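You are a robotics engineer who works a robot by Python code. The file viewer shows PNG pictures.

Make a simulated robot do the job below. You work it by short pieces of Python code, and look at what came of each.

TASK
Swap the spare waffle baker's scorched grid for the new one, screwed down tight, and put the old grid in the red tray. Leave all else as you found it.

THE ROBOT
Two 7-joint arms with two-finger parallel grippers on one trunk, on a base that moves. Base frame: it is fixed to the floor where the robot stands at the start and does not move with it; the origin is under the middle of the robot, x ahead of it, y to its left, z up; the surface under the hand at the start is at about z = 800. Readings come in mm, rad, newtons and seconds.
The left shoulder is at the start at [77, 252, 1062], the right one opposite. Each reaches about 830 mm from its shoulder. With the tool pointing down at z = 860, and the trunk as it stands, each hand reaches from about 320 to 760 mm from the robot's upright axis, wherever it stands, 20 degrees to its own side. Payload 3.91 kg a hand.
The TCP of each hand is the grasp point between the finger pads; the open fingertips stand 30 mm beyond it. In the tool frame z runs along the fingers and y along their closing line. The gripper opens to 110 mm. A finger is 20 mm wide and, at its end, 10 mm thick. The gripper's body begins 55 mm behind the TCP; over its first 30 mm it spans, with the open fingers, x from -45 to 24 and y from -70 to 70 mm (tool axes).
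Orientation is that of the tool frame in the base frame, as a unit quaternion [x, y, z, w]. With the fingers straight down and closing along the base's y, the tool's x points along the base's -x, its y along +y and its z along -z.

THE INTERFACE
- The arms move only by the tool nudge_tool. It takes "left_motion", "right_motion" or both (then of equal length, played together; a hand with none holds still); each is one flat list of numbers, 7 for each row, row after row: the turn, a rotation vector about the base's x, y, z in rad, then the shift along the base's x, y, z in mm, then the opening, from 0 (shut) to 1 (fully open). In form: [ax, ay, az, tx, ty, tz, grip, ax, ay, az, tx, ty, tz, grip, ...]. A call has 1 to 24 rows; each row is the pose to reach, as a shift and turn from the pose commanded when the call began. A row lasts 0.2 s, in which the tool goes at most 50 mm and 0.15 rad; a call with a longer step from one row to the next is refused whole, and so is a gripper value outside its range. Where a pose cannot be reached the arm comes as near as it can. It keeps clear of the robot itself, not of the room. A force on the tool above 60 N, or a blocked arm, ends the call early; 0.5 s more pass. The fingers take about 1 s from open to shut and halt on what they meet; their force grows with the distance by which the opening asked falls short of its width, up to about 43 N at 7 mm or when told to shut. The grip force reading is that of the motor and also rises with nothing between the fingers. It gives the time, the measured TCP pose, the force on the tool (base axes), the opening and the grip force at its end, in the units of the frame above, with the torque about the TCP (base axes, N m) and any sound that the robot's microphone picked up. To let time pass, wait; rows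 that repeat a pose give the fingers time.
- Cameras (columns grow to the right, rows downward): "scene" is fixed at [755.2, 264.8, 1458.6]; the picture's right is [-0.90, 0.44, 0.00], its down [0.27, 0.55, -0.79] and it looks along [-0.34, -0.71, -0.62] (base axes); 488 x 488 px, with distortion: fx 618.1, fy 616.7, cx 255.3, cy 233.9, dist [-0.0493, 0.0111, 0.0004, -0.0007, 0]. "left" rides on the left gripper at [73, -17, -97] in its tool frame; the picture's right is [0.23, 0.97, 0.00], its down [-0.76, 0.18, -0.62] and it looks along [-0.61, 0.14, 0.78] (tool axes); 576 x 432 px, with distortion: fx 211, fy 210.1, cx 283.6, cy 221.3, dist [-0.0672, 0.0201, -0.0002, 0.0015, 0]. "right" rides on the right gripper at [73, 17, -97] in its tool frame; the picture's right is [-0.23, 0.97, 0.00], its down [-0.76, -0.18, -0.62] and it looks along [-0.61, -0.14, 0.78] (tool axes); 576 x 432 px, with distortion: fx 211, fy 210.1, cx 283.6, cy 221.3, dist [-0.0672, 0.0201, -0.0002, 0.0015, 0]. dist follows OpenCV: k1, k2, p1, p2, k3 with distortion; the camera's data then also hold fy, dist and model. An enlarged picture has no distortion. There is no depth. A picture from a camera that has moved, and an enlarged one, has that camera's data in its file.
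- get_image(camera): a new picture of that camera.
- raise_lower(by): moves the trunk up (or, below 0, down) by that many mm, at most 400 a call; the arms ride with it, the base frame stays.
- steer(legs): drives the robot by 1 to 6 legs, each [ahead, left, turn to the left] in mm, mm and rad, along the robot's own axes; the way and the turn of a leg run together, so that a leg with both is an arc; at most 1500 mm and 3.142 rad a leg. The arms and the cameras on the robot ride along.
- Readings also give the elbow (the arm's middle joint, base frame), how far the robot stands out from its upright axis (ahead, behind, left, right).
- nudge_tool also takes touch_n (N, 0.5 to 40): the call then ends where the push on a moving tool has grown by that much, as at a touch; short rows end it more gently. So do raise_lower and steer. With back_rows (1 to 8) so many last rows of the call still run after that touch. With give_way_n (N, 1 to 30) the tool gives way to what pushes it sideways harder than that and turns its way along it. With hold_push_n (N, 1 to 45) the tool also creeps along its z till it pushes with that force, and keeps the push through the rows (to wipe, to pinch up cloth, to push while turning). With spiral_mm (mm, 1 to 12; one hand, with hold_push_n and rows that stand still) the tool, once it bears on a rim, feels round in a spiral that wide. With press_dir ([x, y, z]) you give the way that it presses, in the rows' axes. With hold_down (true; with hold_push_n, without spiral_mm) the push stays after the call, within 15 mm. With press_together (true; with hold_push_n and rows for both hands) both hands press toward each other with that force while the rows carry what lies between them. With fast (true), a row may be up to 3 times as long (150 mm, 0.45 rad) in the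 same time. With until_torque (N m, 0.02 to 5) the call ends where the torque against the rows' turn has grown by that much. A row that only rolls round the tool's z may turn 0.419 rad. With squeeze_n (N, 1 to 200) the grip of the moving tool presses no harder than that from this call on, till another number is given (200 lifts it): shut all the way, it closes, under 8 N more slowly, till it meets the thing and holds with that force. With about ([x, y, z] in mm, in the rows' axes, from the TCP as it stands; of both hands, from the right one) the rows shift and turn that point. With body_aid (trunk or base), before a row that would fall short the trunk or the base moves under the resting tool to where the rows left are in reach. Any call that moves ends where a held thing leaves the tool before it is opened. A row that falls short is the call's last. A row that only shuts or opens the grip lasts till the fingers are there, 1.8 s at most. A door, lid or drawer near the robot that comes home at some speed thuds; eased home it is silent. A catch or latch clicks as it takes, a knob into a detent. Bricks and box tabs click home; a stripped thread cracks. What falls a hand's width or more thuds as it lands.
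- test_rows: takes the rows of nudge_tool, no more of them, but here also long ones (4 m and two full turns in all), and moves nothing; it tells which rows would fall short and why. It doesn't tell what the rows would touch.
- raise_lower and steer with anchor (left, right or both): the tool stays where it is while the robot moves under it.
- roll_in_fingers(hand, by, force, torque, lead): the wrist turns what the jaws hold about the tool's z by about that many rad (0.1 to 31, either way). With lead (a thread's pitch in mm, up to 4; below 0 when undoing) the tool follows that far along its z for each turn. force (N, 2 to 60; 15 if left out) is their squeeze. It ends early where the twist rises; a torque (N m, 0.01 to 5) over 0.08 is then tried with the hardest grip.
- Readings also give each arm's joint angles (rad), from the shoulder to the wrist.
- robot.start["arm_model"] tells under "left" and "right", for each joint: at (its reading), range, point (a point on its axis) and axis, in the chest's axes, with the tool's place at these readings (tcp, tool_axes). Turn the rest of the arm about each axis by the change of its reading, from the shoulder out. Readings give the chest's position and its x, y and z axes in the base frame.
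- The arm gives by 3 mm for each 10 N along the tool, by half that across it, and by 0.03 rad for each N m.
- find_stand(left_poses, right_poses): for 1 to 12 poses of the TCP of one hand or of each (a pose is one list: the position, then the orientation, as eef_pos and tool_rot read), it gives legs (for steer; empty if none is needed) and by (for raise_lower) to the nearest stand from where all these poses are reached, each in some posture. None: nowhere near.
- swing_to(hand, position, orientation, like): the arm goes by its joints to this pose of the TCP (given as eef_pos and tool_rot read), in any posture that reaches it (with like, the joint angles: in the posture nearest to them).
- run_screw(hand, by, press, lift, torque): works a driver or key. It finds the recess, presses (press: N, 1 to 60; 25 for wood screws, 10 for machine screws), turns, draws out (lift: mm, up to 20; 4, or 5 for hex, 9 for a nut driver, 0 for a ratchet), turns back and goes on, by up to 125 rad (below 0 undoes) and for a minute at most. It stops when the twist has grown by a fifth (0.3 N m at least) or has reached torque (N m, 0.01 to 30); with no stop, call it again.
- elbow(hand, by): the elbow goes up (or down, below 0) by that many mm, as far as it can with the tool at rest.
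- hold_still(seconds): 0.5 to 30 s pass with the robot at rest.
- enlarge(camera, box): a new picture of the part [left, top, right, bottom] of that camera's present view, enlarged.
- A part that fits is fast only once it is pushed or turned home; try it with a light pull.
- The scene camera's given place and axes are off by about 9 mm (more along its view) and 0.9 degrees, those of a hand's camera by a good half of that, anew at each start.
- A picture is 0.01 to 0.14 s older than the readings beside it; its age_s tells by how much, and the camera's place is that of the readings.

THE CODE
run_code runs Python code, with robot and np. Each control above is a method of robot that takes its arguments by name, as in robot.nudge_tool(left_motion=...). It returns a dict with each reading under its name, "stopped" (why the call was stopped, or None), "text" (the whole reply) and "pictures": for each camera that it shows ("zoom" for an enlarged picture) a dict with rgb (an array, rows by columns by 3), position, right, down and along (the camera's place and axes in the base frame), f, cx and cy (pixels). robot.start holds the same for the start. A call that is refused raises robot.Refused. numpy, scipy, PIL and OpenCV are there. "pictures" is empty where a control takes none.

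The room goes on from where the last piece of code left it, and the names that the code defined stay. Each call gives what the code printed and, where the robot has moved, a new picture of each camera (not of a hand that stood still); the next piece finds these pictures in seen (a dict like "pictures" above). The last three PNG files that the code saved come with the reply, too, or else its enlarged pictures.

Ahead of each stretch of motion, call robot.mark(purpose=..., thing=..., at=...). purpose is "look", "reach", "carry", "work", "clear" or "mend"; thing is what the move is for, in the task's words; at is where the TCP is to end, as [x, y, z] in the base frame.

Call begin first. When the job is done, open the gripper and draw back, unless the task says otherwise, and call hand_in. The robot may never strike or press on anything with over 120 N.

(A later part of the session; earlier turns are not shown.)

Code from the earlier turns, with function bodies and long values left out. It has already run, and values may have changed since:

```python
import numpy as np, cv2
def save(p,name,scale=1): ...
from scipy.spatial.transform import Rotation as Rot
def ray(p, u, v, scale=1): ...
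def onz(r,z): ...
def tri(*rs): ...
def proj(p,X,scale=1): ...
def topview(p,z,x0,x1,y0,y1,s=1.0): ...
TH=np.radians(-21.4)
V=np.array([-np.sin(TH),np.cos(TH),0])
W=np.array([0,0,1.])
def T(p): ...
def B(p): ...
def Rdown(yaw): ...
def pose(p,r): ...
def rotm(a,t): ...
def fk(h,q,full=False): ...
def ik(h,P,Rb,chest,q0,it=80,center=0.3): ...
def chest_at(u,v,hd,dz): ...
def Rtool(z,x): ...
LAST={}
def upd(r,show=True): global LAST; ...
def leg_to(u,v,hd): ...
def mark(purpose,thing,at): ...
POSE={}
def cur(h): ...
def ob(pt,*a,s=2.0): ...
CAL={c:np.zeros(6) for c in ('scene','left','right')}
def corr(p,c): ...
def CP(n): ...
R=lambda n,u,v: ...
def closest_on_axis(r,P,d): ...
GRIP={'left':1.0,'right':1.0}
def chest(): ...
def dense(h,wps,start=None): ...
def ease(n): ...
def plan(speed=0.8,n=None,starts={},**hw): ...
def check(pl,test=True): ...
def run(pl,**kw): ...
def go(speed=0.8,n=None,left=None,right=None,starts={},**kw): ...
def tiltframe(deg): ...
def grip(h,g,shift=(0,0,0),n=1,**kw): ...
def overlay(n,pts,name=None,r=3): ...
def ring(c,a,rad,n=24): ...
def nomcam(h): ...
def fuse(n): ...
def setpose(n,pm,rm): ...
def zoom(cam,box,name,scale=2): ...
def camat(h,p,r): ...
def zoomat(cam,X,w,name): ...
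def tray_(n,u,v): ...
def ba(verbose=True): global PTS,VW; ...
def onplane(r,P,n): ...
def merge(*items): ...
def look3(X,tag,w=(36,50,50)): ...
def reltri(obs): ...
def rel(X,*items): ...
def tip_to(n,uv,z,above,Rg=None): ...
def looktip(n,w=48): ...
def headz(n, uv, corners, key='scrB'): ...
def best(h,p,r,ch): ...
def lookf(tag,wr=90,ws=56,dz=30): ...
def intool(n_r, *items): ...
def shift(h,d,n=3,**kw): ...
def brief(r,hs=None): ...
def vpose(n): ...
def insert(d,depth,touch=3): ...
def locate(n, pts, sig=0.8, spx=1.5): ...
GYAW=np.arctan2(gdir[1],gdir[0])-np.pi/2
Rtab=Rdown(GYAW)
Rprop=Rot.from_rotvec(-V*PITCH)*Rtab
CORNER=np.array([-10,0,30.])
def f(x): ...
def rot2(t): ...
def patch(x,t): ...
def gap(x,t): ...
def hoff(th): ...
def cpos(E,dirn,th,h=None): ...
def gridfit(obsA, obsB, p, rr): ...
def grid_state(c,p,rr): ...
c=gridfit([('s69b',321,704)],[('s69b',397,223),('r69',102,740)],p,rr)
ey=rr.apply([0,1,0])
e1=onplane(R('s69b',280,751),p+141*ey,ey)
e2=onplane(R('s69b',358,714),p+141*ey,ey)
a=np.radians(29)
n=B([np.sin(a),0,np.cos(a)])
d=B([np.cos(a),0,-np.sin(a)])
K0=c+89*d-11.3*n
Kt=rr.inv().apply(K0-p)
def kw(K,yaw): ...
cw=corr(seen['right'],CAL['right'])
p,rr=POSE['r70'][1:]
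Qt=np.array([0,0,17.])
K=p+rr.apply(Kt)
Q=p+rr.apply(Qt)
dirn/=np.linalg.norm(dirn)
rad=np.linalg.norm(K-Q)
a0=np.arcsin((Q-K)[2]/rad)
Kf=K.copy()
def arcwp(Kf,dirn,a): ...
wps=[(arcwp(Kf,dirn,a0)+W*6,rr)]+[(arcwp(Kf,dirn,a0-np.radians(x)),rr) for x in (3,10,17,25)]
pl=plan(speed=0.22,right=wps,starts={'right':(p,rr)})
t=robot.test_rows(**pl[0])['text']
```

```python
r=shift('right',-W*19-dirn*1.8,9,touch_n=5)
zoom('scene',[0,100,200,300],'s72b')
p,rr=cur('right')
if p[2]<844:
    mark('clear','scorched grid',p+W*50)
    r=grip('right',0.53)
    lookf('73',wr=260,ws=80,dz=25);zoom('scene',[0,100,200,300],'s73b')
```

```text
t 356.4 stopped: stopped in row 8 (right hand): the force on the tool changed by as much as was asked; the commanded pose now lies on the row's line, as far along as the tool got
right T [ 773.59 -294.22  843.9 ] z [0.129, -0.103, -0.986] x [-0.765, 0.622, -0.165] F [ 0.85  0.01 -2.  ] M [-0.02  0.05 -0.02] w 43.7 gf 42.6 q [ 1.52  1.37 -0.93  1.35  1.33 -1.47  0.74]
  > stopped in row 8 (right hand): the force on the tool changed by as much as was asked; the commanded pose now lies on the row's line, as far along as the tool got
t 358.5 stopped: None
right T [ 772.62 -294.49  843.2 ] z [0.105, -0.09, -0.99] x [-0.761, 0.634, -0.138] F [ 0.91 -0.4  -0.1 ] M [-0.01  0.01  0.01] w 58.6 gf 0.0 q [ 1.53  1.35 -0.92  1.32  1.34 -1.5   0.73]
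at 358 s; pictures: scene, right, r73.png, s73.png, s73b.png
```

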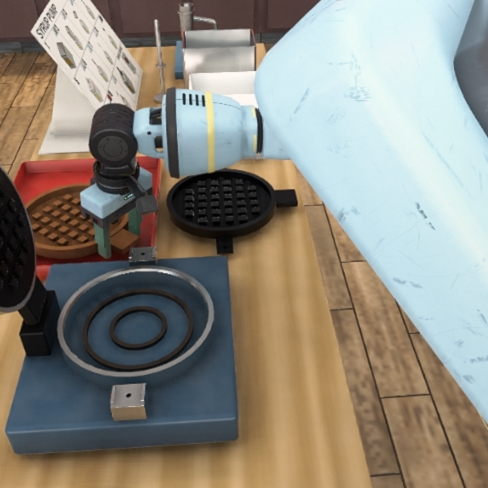

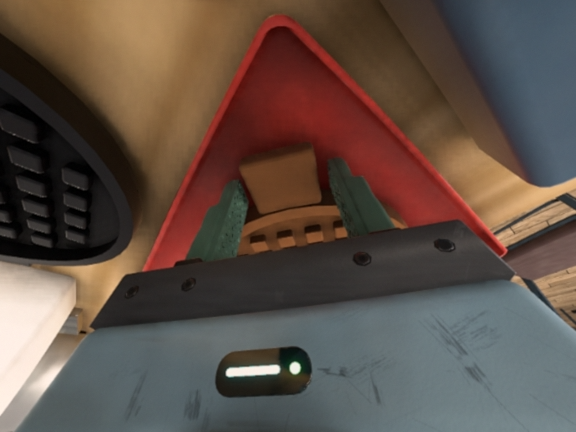

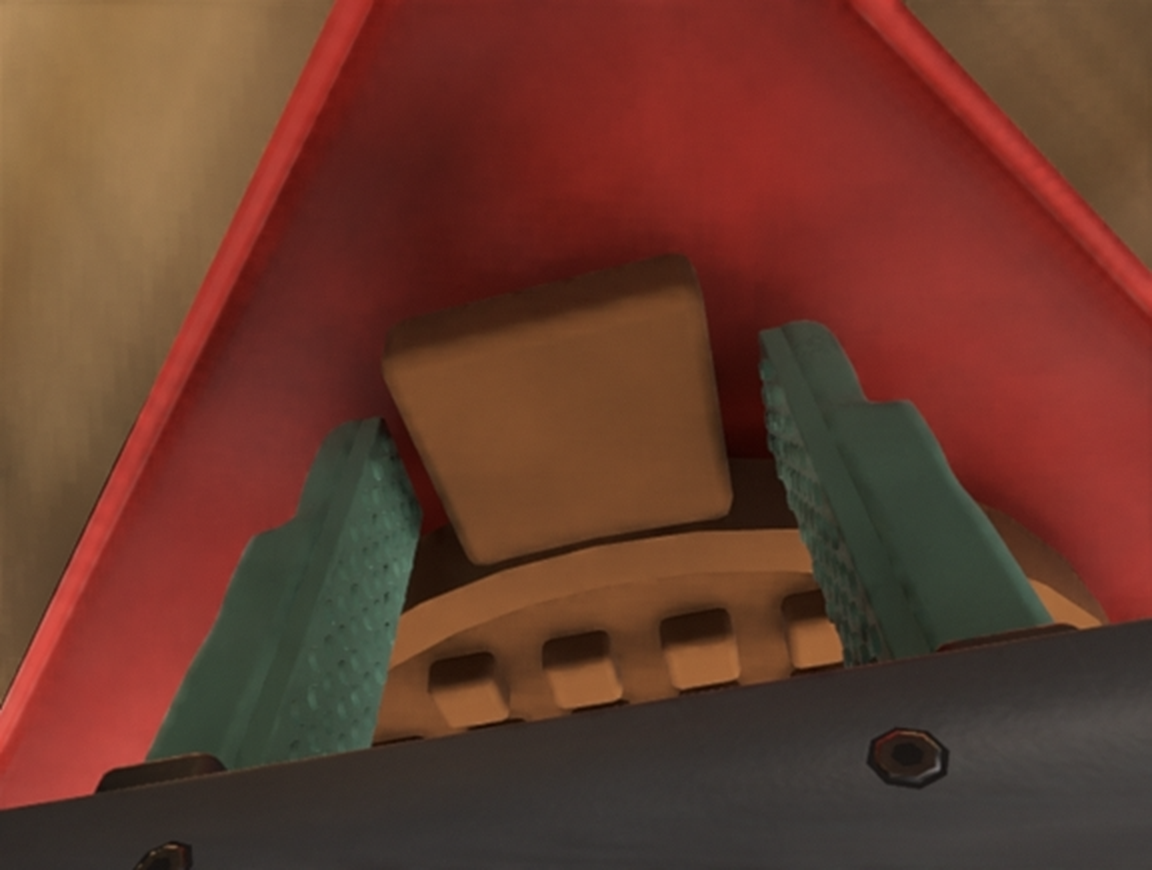

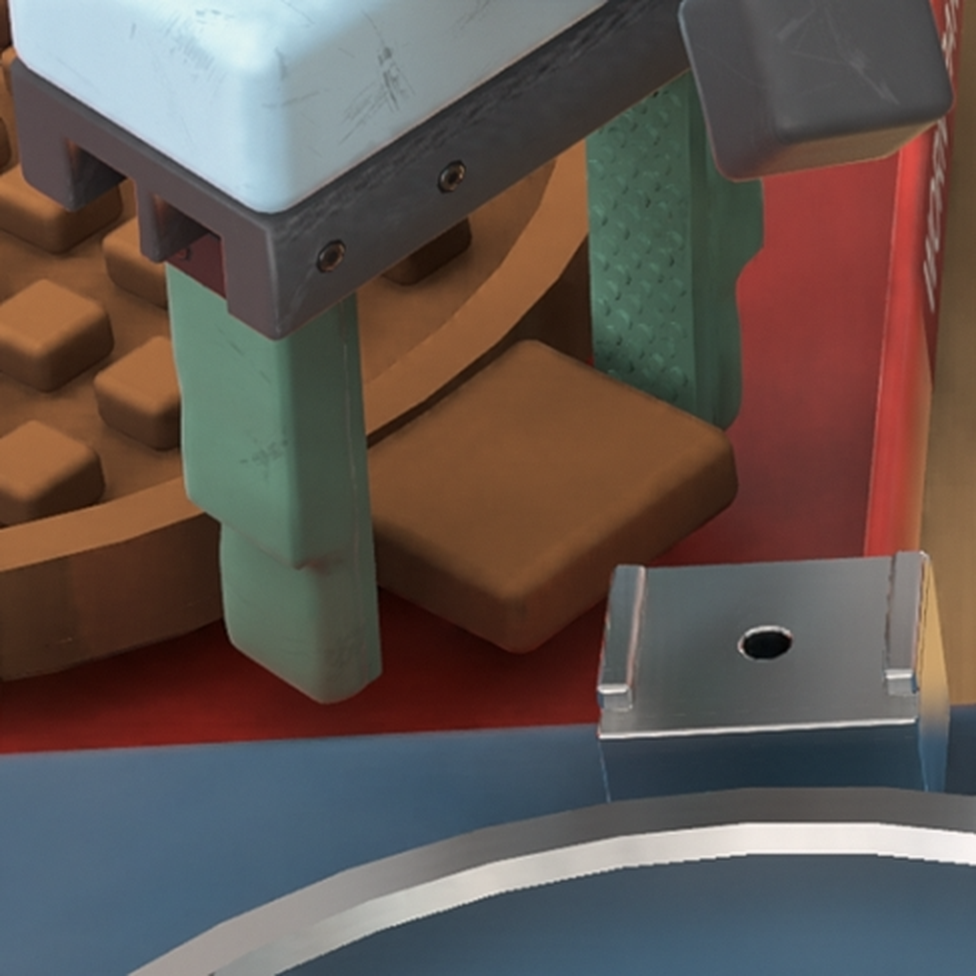

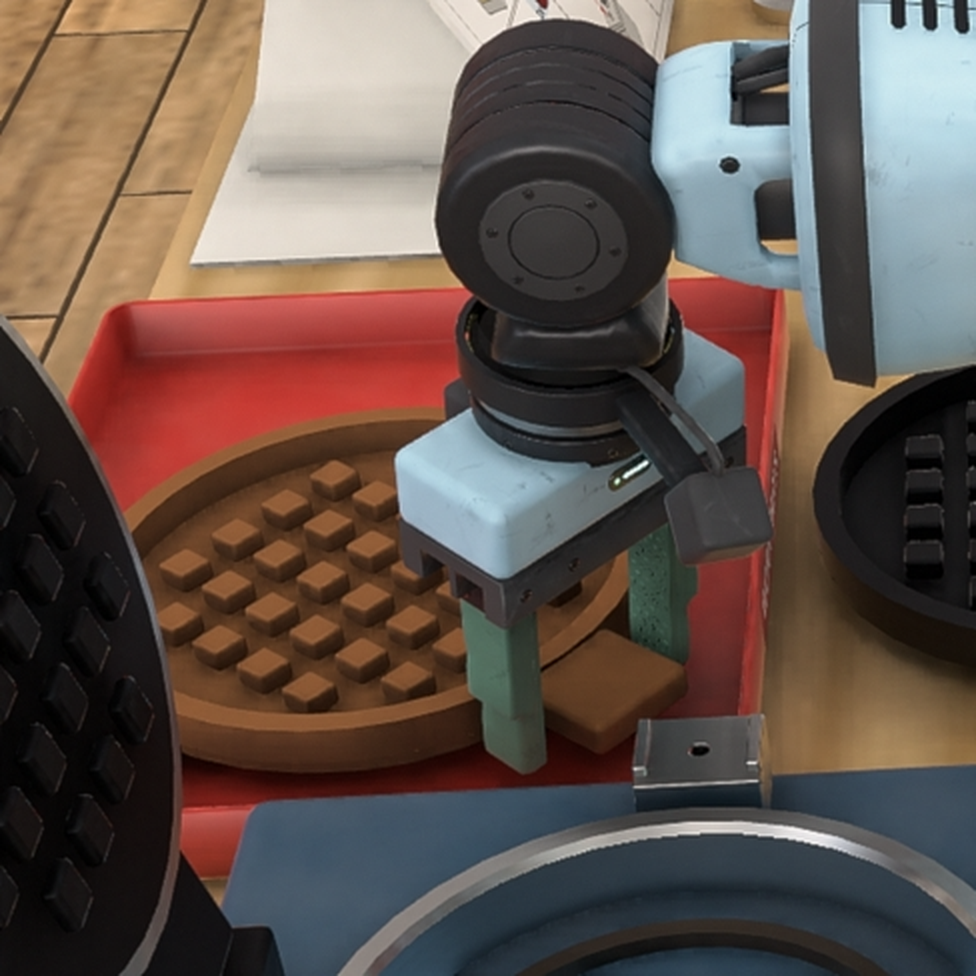

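```python
import inspect
p,r=cur('right'); print(T(p), r.as_quat())
print(GRIP)
print('Rtab',Rtab.as_quat(),'Rprop',Rprop.as_quat(),CORNER,Kt,Qt)
print({k:np.round(T(v),1) for k,v in PTS.items()})
im=robot.get_image(camera='scene')
from PIL import Image
Image.fromarray(im['pictures']['scene']['rgb']).resize((976,976),Image.LANCZOS).save('sc_now.png')
im=robot.get_image(camera='right')
Image.fromarray(im['pictures']['right']['rgb']).resize((1152,864),Image.LANCZOS).save('r_now.png')
im=robot.get_image(camera='left')
Image.fromarray(im['pictures']['left']['rgb']).resize((1152,864),Image.LANCZOS).save('l_now.png')
```

```text
[ 772.62 -294.49  843.2 ] [ 0.51  0.86 -0.04  0.06]
{'left': 0.0, 'right': 0.53}
Rtab [0.18 0.98 0.   0.  ] Rprop [ 0.18  0.98 -0.01  0.07] [-10.   0.  30.] [-148.07   -0.65  152.47] [ 0.  0. 17.]
{'bc1': array([874.9, 293.6, 813. ]), 'bc1low': array([874.9, 293.5, 799.9]), 'bc2': array([913.1, 302. , 813.5]), 'bc3': array([890.6, 223.9, 812.7]), 'bc4': array([929.5, 232.7, 812.6]), 'bh1': array([906.1, 245.6, 812.9]), 'bh2': array([898.3, 280.8, 812.7]), 'blk': array([ 507. , -148.1,  807.7]), 'fin': array([ 552.8, -159.7,  965.7]), 'hA': array([720. ,  75.9, 895.6]), 'hang': array([549. ,  21.1, 830.9]), 'lab1': array([ 596.4, -177.9,  839.1]), 'lab2': array([595.5, -87.6, 827.6]), 'ne1': array([ 586.4, -261.9,  812.8]), 'ne2': array([ 614. , -261.4,  812.9]), 'ne3': array([ 589.5, -542.5,  813.1]), 'ne4': array([ 617.3, -542.9,  812.8]), 'nh1': array([ 600.3, -274.6,  812.6]), 'nh2': array([ 603.4, -530.6,  812.6]), 'postA': array([700.9,  91.6, 884.1]), 'postA2': array([738.7,  91.9, 883.8]), 'postA3': array([739. ,  60.4, 883.7]), 'postB': array([ 703. , -195.9,  883.8]), 'postB2': array([ 740.8, -195.7,  883.7]), 'postB3': array([ 702.7, -164.4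,  883.8]), 'scrA': array([719.9,  76. , 892.3]), 'scrB': array([ 721.6, -180.1,  892. ]), 'tray': array([ 722.1, -551.8,  832.8])}
at 358 s; pictures: sc_now.png, r_now.png, l_now.png
```

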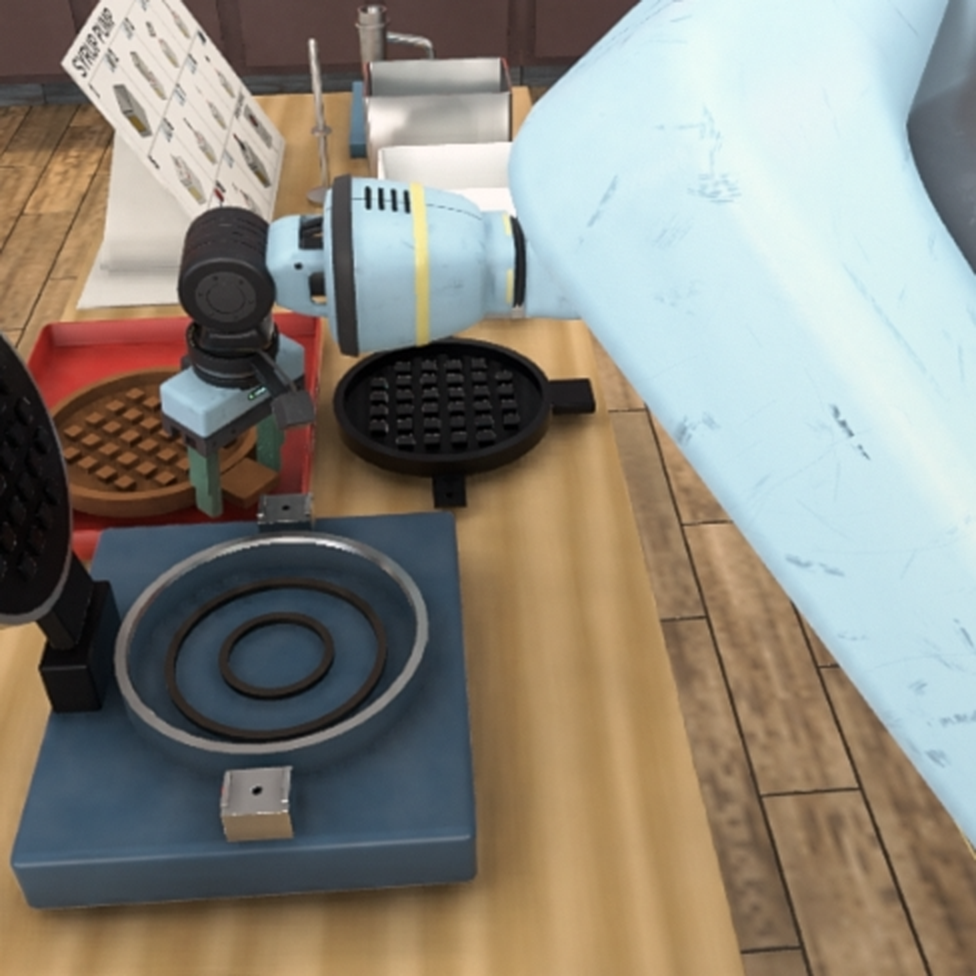

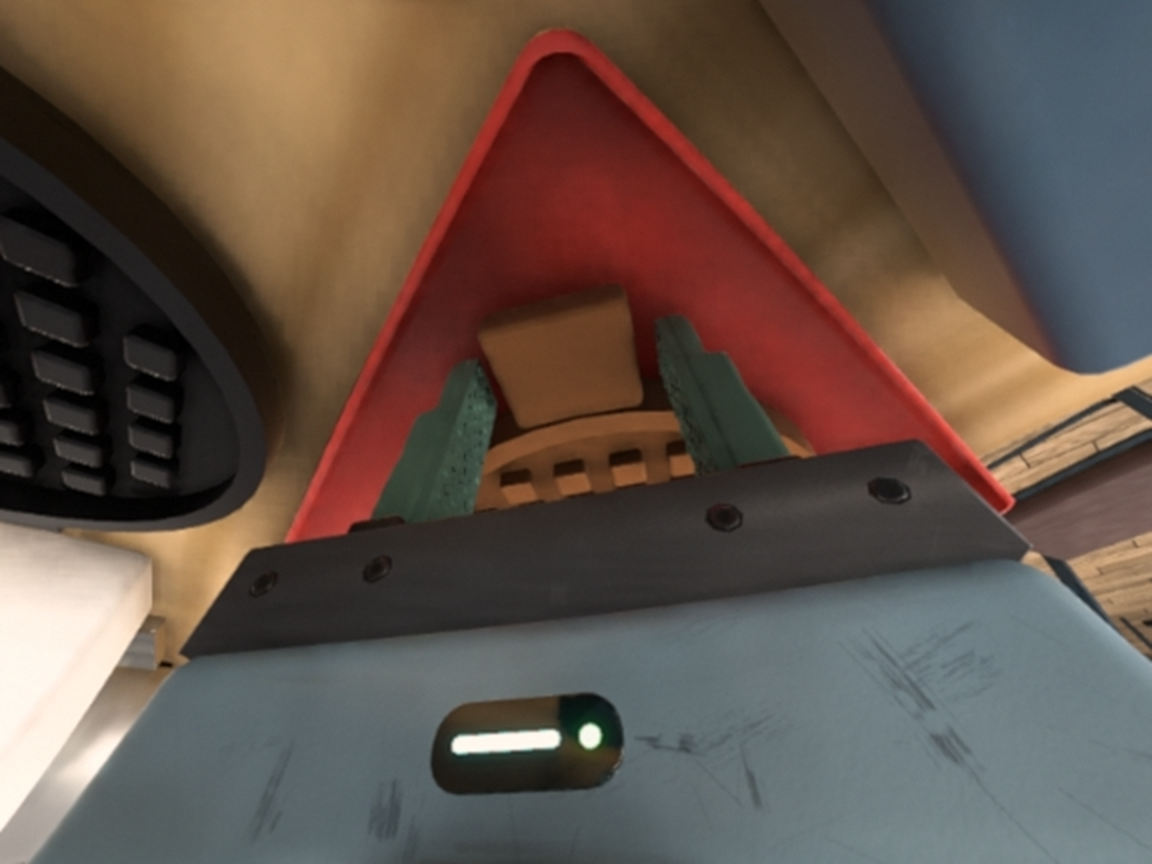

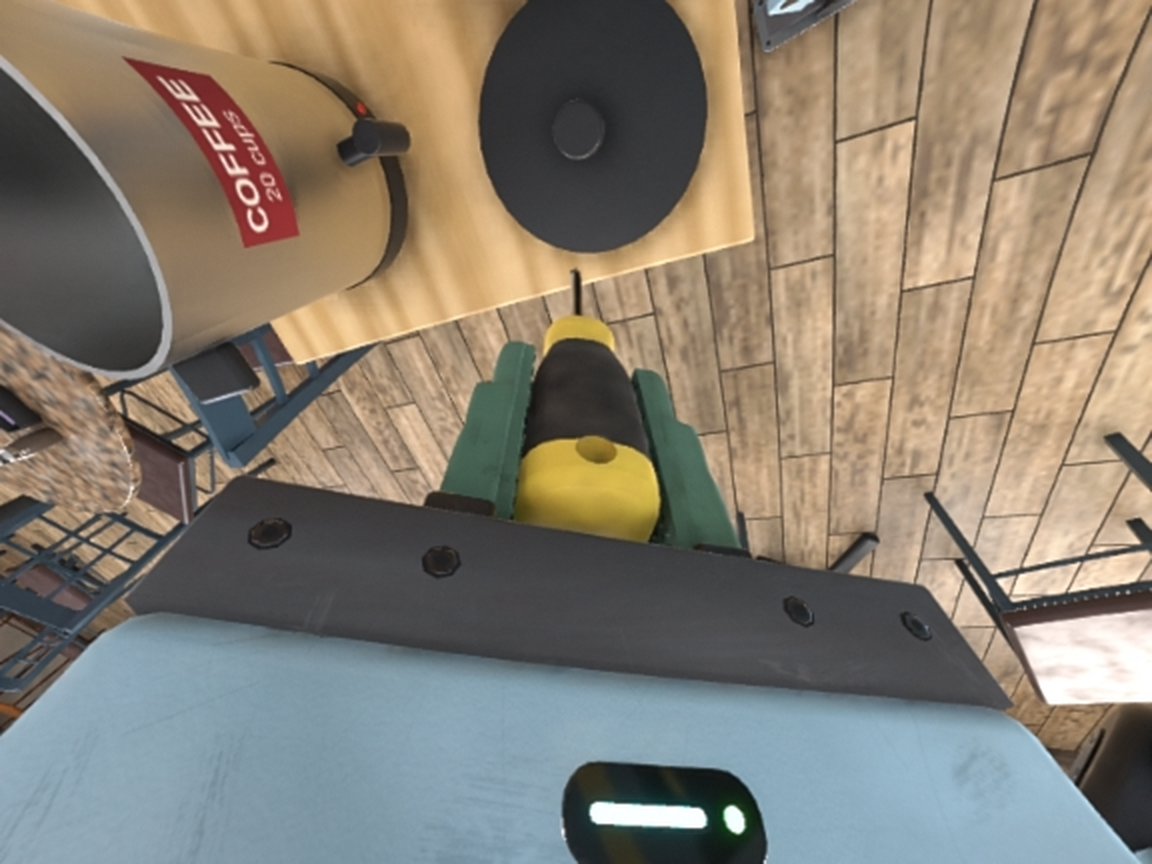

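```python
import dis
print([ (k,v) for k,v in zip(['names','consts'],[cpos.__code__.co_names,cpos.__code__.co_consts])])
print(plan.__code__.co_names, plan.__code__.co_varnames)
NC=(PTS['nh1']+PTS['nh2'])/2
e=PTS['nh1']-PTS['nh2']; NYAW=np.arctan2(e[1],e[0])-np.pi/2
print(T(NC), NYAW-TH)
ND=np.array([np.cos(NYAW),np.sin(NYAW),0]); NV=np.cross(W,ND)
def Rgrid(yaw,pitch):
    d=np.array([np.cos(yaw),np.sin(yaw),0]); v=np.cross(W,d)
    R0=Rot.from_matrix(np.column_stack([-d,v,-W]))
    return Rot.from_rotvec(-v*np.radians(pitch))*R0
print((Rgrid(GYAW,8)*Rprop.inv()).as_rotvec(), (Rgrid(GYAW,0)*Rtab.inv()).as_rotvec())
Rn=Rgrid(NYAW,8)
Cn=NC-ND*96.3; Cn[2]=810.8
Pn=Cn-Rn.apply(CORNER)
print('grip TCP',T(Pn))
p,r=cur('right')
Pab=Pn-ND*6+W*32
pl=plan(0.8,right=[(p+W*30-r.apply([-1,0,0])*2,r,0.53),(B([735,-310,897]),None,0.53),(B([540,-392,897]),Rn,0.53),(Pab,Rn,0.53)])
print(type(pl))
print(check(pl))
```

```text
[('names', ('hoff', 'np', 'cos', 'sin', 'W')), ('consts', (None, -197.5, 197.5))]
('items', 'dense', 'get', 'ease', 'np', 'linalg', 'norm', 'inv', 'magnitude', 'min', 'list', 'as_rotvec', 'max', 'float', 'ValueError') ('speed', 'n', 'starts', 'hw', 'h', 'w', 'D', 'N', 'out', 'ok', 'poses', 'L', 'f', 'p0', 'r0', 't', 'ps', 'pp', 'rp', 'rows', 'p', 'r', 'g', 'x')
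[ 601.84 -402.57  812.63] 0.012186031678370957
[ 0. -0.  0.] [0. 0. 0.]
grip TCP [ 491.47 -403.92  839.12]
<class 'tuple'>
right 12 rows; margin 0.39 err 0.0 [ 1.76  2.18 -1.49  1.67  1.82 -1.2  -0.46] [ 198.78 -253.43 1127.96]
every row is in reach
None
at 358 s; pictures: scene
```

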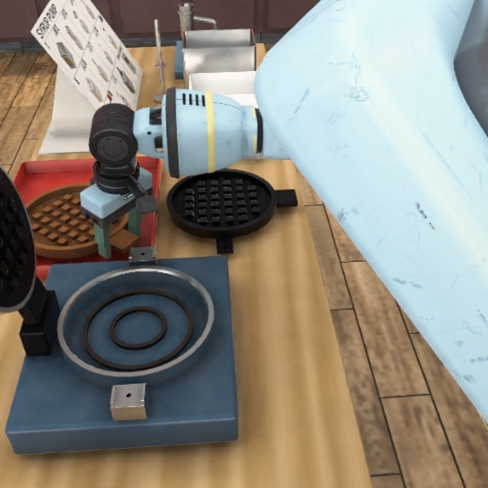

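```python
def rowsof(pl,h):
    for it in pl:
        if isinstance(it,dict):
            for k,v in it.items():
                if k.startswith(h) and isinstance(v,list) and len(v) and np.isscalar(v[0]): return np.array(v).reshape(-1,7)
rows=rowsof(pl,'right')
for rw in rows: print(T(p+rw[3:6]),rw[:3],rw[6])
ok = all(T(p+rw[3:6])[2]>866 or np.linalg.norm(rw[3:5])<5 for rw in rows)
print(ok)
if ok:
    mark('reach','new grid',Pn)
    r_=run(pl); brief(r_)
    lookf('80',110,80,45)
```

```text
[ 772.41 -293.58  855.08] [0. 0. 0.] 0.53
[ 770.93 -293.25  873.86] [0. 0. 0.] 0.53
[ 748.08 -303.89  893.8 ] [0. 0. 0.] 0.53
[ 713.08 -320.03  897.  ] [ 0.   -0.    0.08] 0.53
[ 679.55 -335.84  897.  ] [ 0.   -0.    0.21] 0.53
[ 645.55 -351.73  897.  ] [ 0.   -0.    0.33] 0.53
[ 611.07 -366.89  897.  ] [ 0.   -0.    0.46] 0.53
[ 576.1  -380.52  897.  ] [ 0.   -0.    0.58] 0.53
[ 540.61 -391.83  897.  ] [ 0.  -0.   0.7] 0.53
[ 513.33 -398.49  888.14] [ 0.   -0.    0.71] 0.53
[ 494.78 -402.26  876.72] [ 0.   -0.    0.71] 0.53
[ 485.47 -403.99  871.12] [ 0.   -0.    0.71] 0.53
True
t 361.3 stopped: None
right T [ 487.4  -406.16  868.9 ] z [0.144, 0.002, -0.99] x [-0.989, -0.012, -0.144] F [-0.72 -0.07 -0.4 ] M [-0.02 -0.01  0.02] w 58.6 gf 0.1 q [ 1.62  2.18 -1.47  1.66  1.91 -1.11 -0.49]
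t 361.3 stopped: None
right T [ 487.4  -406.16  868.9 ] z [0.144, 0.002, -0.99] x [-0.989, -0.012, -0.144] F [-0.72 -0.07 -0.4 ] M [-0.02 -0.01  0.02] w 58.6 gf 0.1 q [ 1.62  2.18 -1.47  1.66  1.91 -1.11 -0.49]
at 361 s; pictures: scene, right, r80.png, s80.png
```

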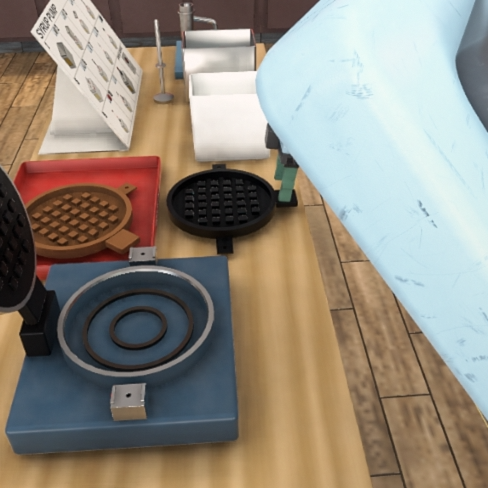

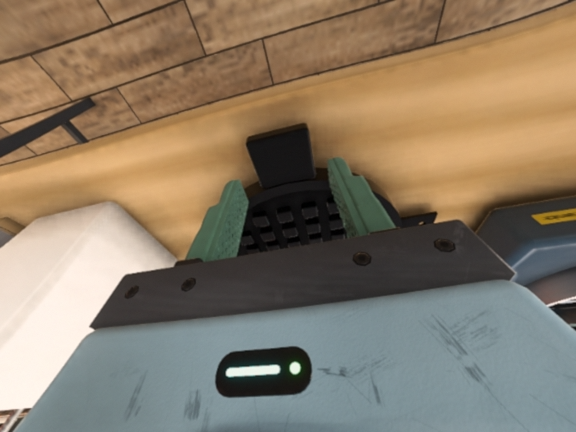

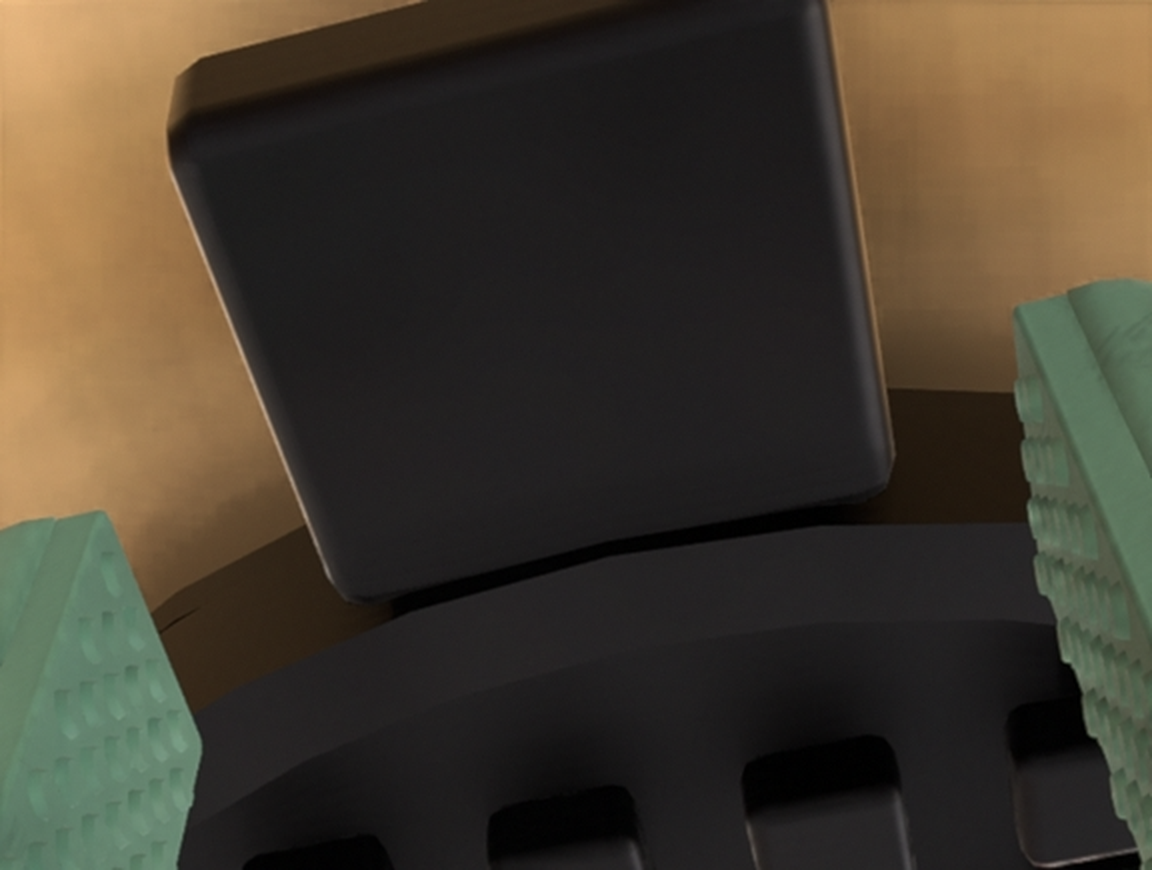

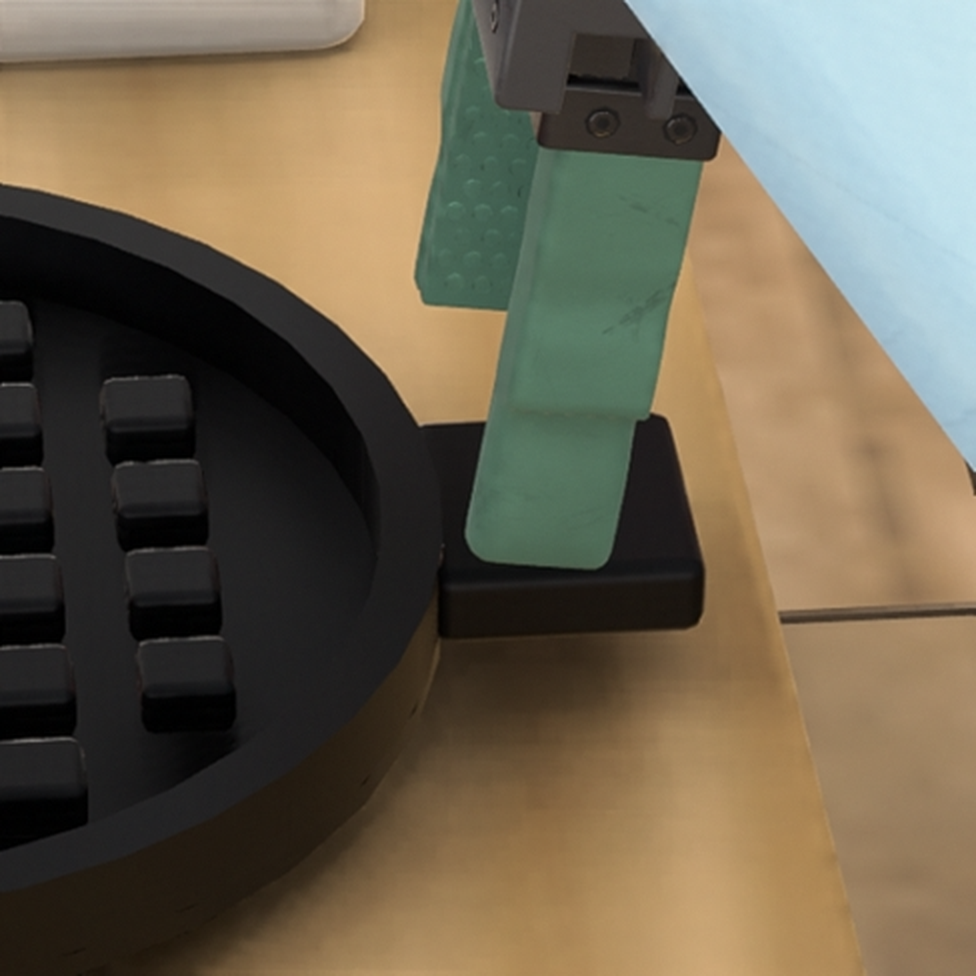

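```python
for z in (823,824,825):
    print(z,[np.round(T(onz(R('r80',*uv),z))[:2],1) for uv in [(178,180),(325,572),(830,10),(892,455),(600,545),(720,533)]])
print(tri(R('r80',175,150),R('s80',666,415)))
print([T(x) if isinstance(x,np.ndarray) and x.shape==(3,) else x for x in tri(R('r80',175,150),R('s80',666,415))])
print([T(x) if isinstance(x,np.ndarray) and x.shape==(3,) else x for x in tri(R('r80',888,480),R('s80',443,570))])
for uv in [(666,415),(701,566),(443,570)]: print(T(onz(R('s80',*uv),824.3)))
# wall bottom edge in the hand camera
for uv in [(890,388),(1010,393),(305,525),(160,605)]:
    X=onz(R('r80',*uv),809.3); print(T(X), np.linalg.norm((X-NC)[:2]))
for uv in [(600,545),(820,527),(1020,523),(400,612),(200,712)]:
    X=onz(R('r80',*uv),827.1); print(T(X), np.linalg.norm((X-NC)[:2]))
p,r=cur('right')
print('corner',T(p+r.apply(CORNER)))
```

```text
823 [array([ 468.1, -426.2]), array([ 501. , -426.2]), array([ 466.9, -382.9]), array([ 500.9, -382.6]), array([ 503.6, -405.2]), array([ 504.7, -396.1])]
824 [array([ 467.6, -426. ]), array([ 500.2, -426. ]), array([ 466.4, -382.9]), array([ 500.1, -382.6]), array([ 502.9, -405.1]), array([ 504. , -396.1])]
825 [array([ 467.1, -425.7]), array([ 499.5, -425.7]), array([ 465.9, -383. ]), array([ 499.4, -382.7]), array([ 502.1, -405. ]), array([ 503.2, -396. ])]
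(array([ 277.95, -565.63,  823.92]), [0.45, 0.45])
[array([ 465.17, -425.22,  823.92]), [0.45, 0.45]]
[array([ 502.63, -383.54,  824.78]), [0.84, 0.84]]
[ 464.95 -424.14  824.3 ]
[ 464.73 -383.37  824.3 ]
[ 503.1  -385.21  824.3 ]
[ 504.38 -381.15  809.3 ] 99.78161817211587
[ 507.15 -371.83  809.3 ] 99.55506169864069
[ 505.82 -429.98  809.3 ] 99.85715142957373
[ 510.77 -444.44  809.3 ] 100.23392043921405
[ 500.57 -404.8   827.1 ] 101.28623126857573
[ 502.93 -388.69  827.1 ] 99.87886909385387
[ 506.17 -374.19  827.1 ] 99.7823323554656
[ 502.99 -420.8   827.1 ] 100.51714192040858
[ 508.71 -438.71  827.1 ] 99.89347162830227
corner [ 501.62 -405.99  840.65]
at 361 s; pictures: none, as the robot has not moved
```

```python
Cn=NC-ND*96.2; Cn[2]=810.9; Cn=Cn+V*(-404.2-T(Cn)[1])
Pn=Cn-Rn.apply(CORNER)
mark('reach','new grid',Pn)
pl=plan(0.3,right=[(Pn-ND*3+W*10,Rn,0.49),(Pn-ND*2.5+W*0.5,Rn,0.44)])
r_=run(pl)
if not r_['stopped']:
    p,r=cur('right'); d=Pn+ND*0.8-p
    print(T(p+d)-T(p))
    r_=shift('right',d,3,touch_n=2.5)
p,r=cur('right');print('corner',T(p+r.apply(CORNER)))
lookf('81',110,70,25)
```

```text
t 362.2 stopped: None
right T [ 489.45 -402.35  841.4 ] z [0.134, 0.002, -0.991] x [-0.991, -0.012, -0.134] F [ 0.37 -0.39 -0.7 ] M [-0.01  0.02  0.01] w 48.0 gf 0.2 q [ 1.64  2.15 -1.54  1.66  1.88 -1.06 -0.47]
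[ 2.91 -2.01 -2.18]
t 363.2 stopped: None
right T [ 491.51 -403.48  839.1 ] z [0.134, 0.002, -0.991] x [-0.991, -0.012, -0.134] F [-0.85 -0.01 -0.7 ] M [-0.03  0.02  0.  ] w 48.0 gf 0.2 q [ 1.64  2.14 -1.54  1.65  1.88 -1.06 -0.47]
corner [ 505.43 -403.3   810.71]
at 363 s; pictures: scene, right, r81.png, s81.png
```

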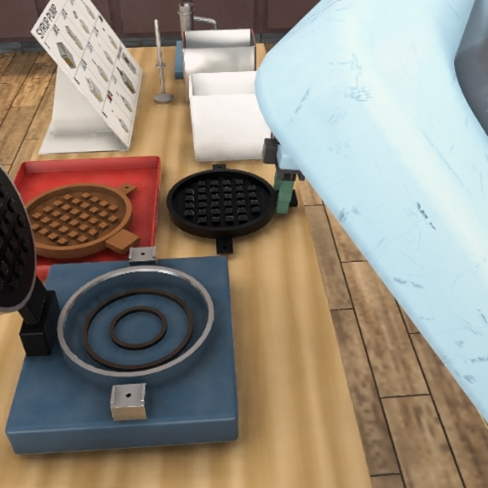

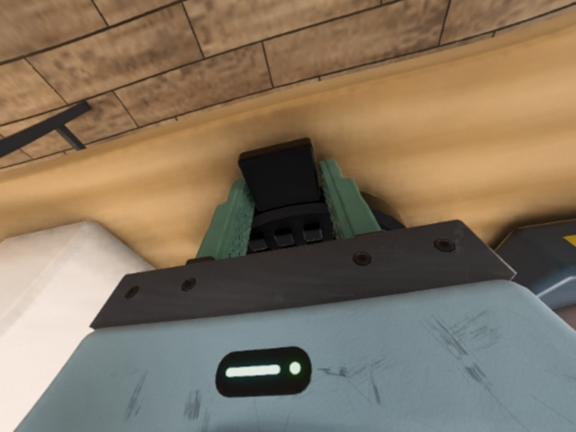

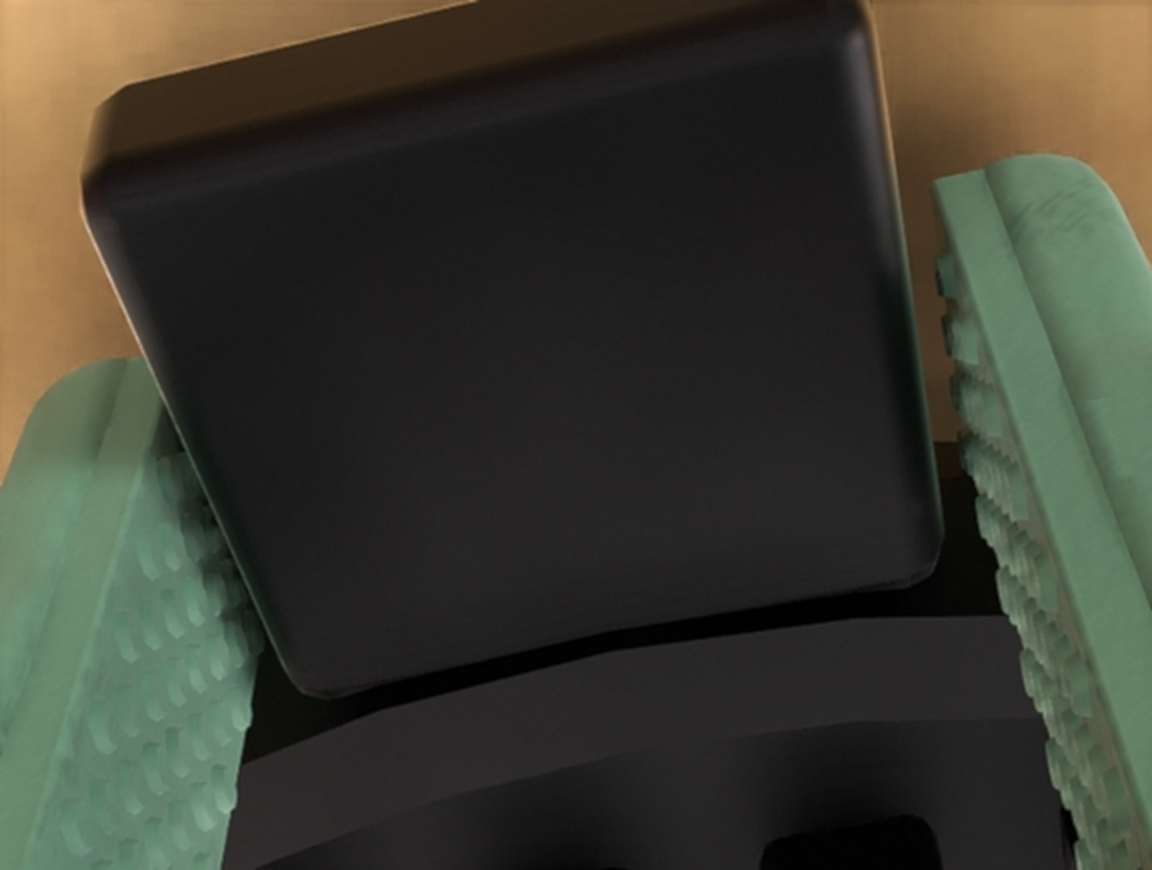

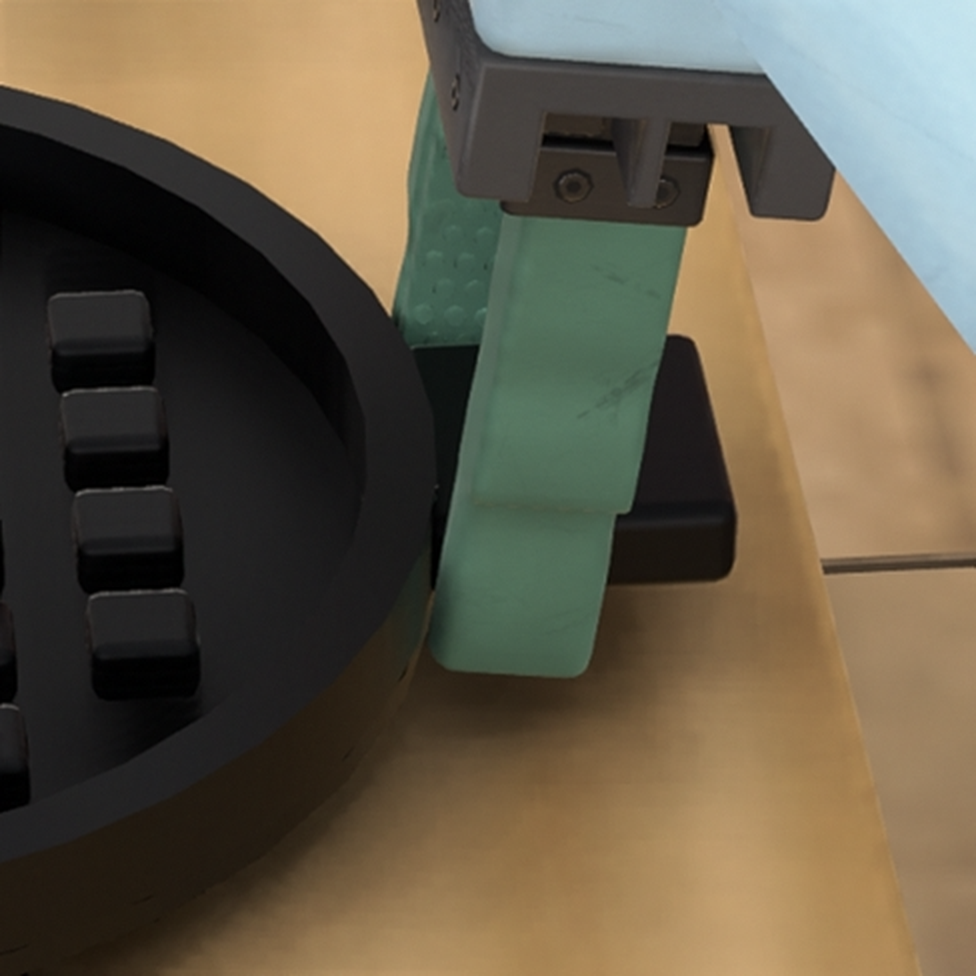

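```python
r_=grip('right',0.0)
pg,rg=cur('right'); PG_NEW=(pg.copy(),rg)
E=NC+ND*89; E[2]=801.3
Q=pg+rg.apply(Qt)
dv=Q-E; L=np.hypot(dv@ND,dv[2]); a0=np.arctan2(dv[2],-dv@ND); off=dv@NV
print(L,np.degrees(a0),off)
def arcP(E,d,L,a,Rr,off=0):
    return E-d*L*np.cos(a)+W*L*np.sin(a)+np.cross(W,d)*off-Rr.apply(Qt)
wp=[(arcP(E,ND,L,a,rg,off),rg,0.0) for a in np.linspace(a0,a0+np.radians(29),7)[1:]]
end=wp[-1][0]+W*45+ND*8
wp.append((end,rg,0.0))
mark('carry','new grid',B([611,-53,914.7]))
pl=plan(0.35,right=wp); check(pl)
if not r_['stopped'] and 40<LAST['right']['opening'] if False else True:
    r_=run(pl)
    p,r=cur('right')
    zoomat('scene',p+r.apply(Kt)*0.55,190,'s82')
    lookf('82b',110,70,25)
```

```text
t 364.2 stopped: None
right T [ 491.41 -403.51  839.1 ] z [0.134, 0.002, -0.991] x [-0.991, -0.012, -0.134] F [ 0.38 -1.25 -0.7 ] M [0.23 0.05 0.05] w 43.9 gf 43.3 q [ 1.64  2.14 -1.54  1.65  1.88 -1.06 -0.47]
198.26013371222905 6.066647118661336 0.40420427909199186
right 12 rows; margin 0.42 err 0.0 [ 1.56  2.11 -1.08  1.54  1.9  -1.45 -0.41] [ 236.63 -258.38 1156.94]
every row is in reach
t 365.7 stopped: stopped in row 6 (right hand): the held thing left the tool; the commanded pose is now the measured one
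right T [ 510.4  -402.63  904.6 ] z [0.136, 0.001, -0.991] x [-0.99, -0.021, -0.136] F [-0.21 -0.3   0.1 ] M [-0.03  0.01  0.01] w 2.4 gf 0.1 q [ 1.6   2.15 -1.32  1.63  1.91 -1.23 -0.45]
  > stopped in row 6 (right hand): the held thing left the tool; the commanded pose is now the measured one
at 366 s; pictures: scene, right, s82.png, r82b.png, s82b.png
```

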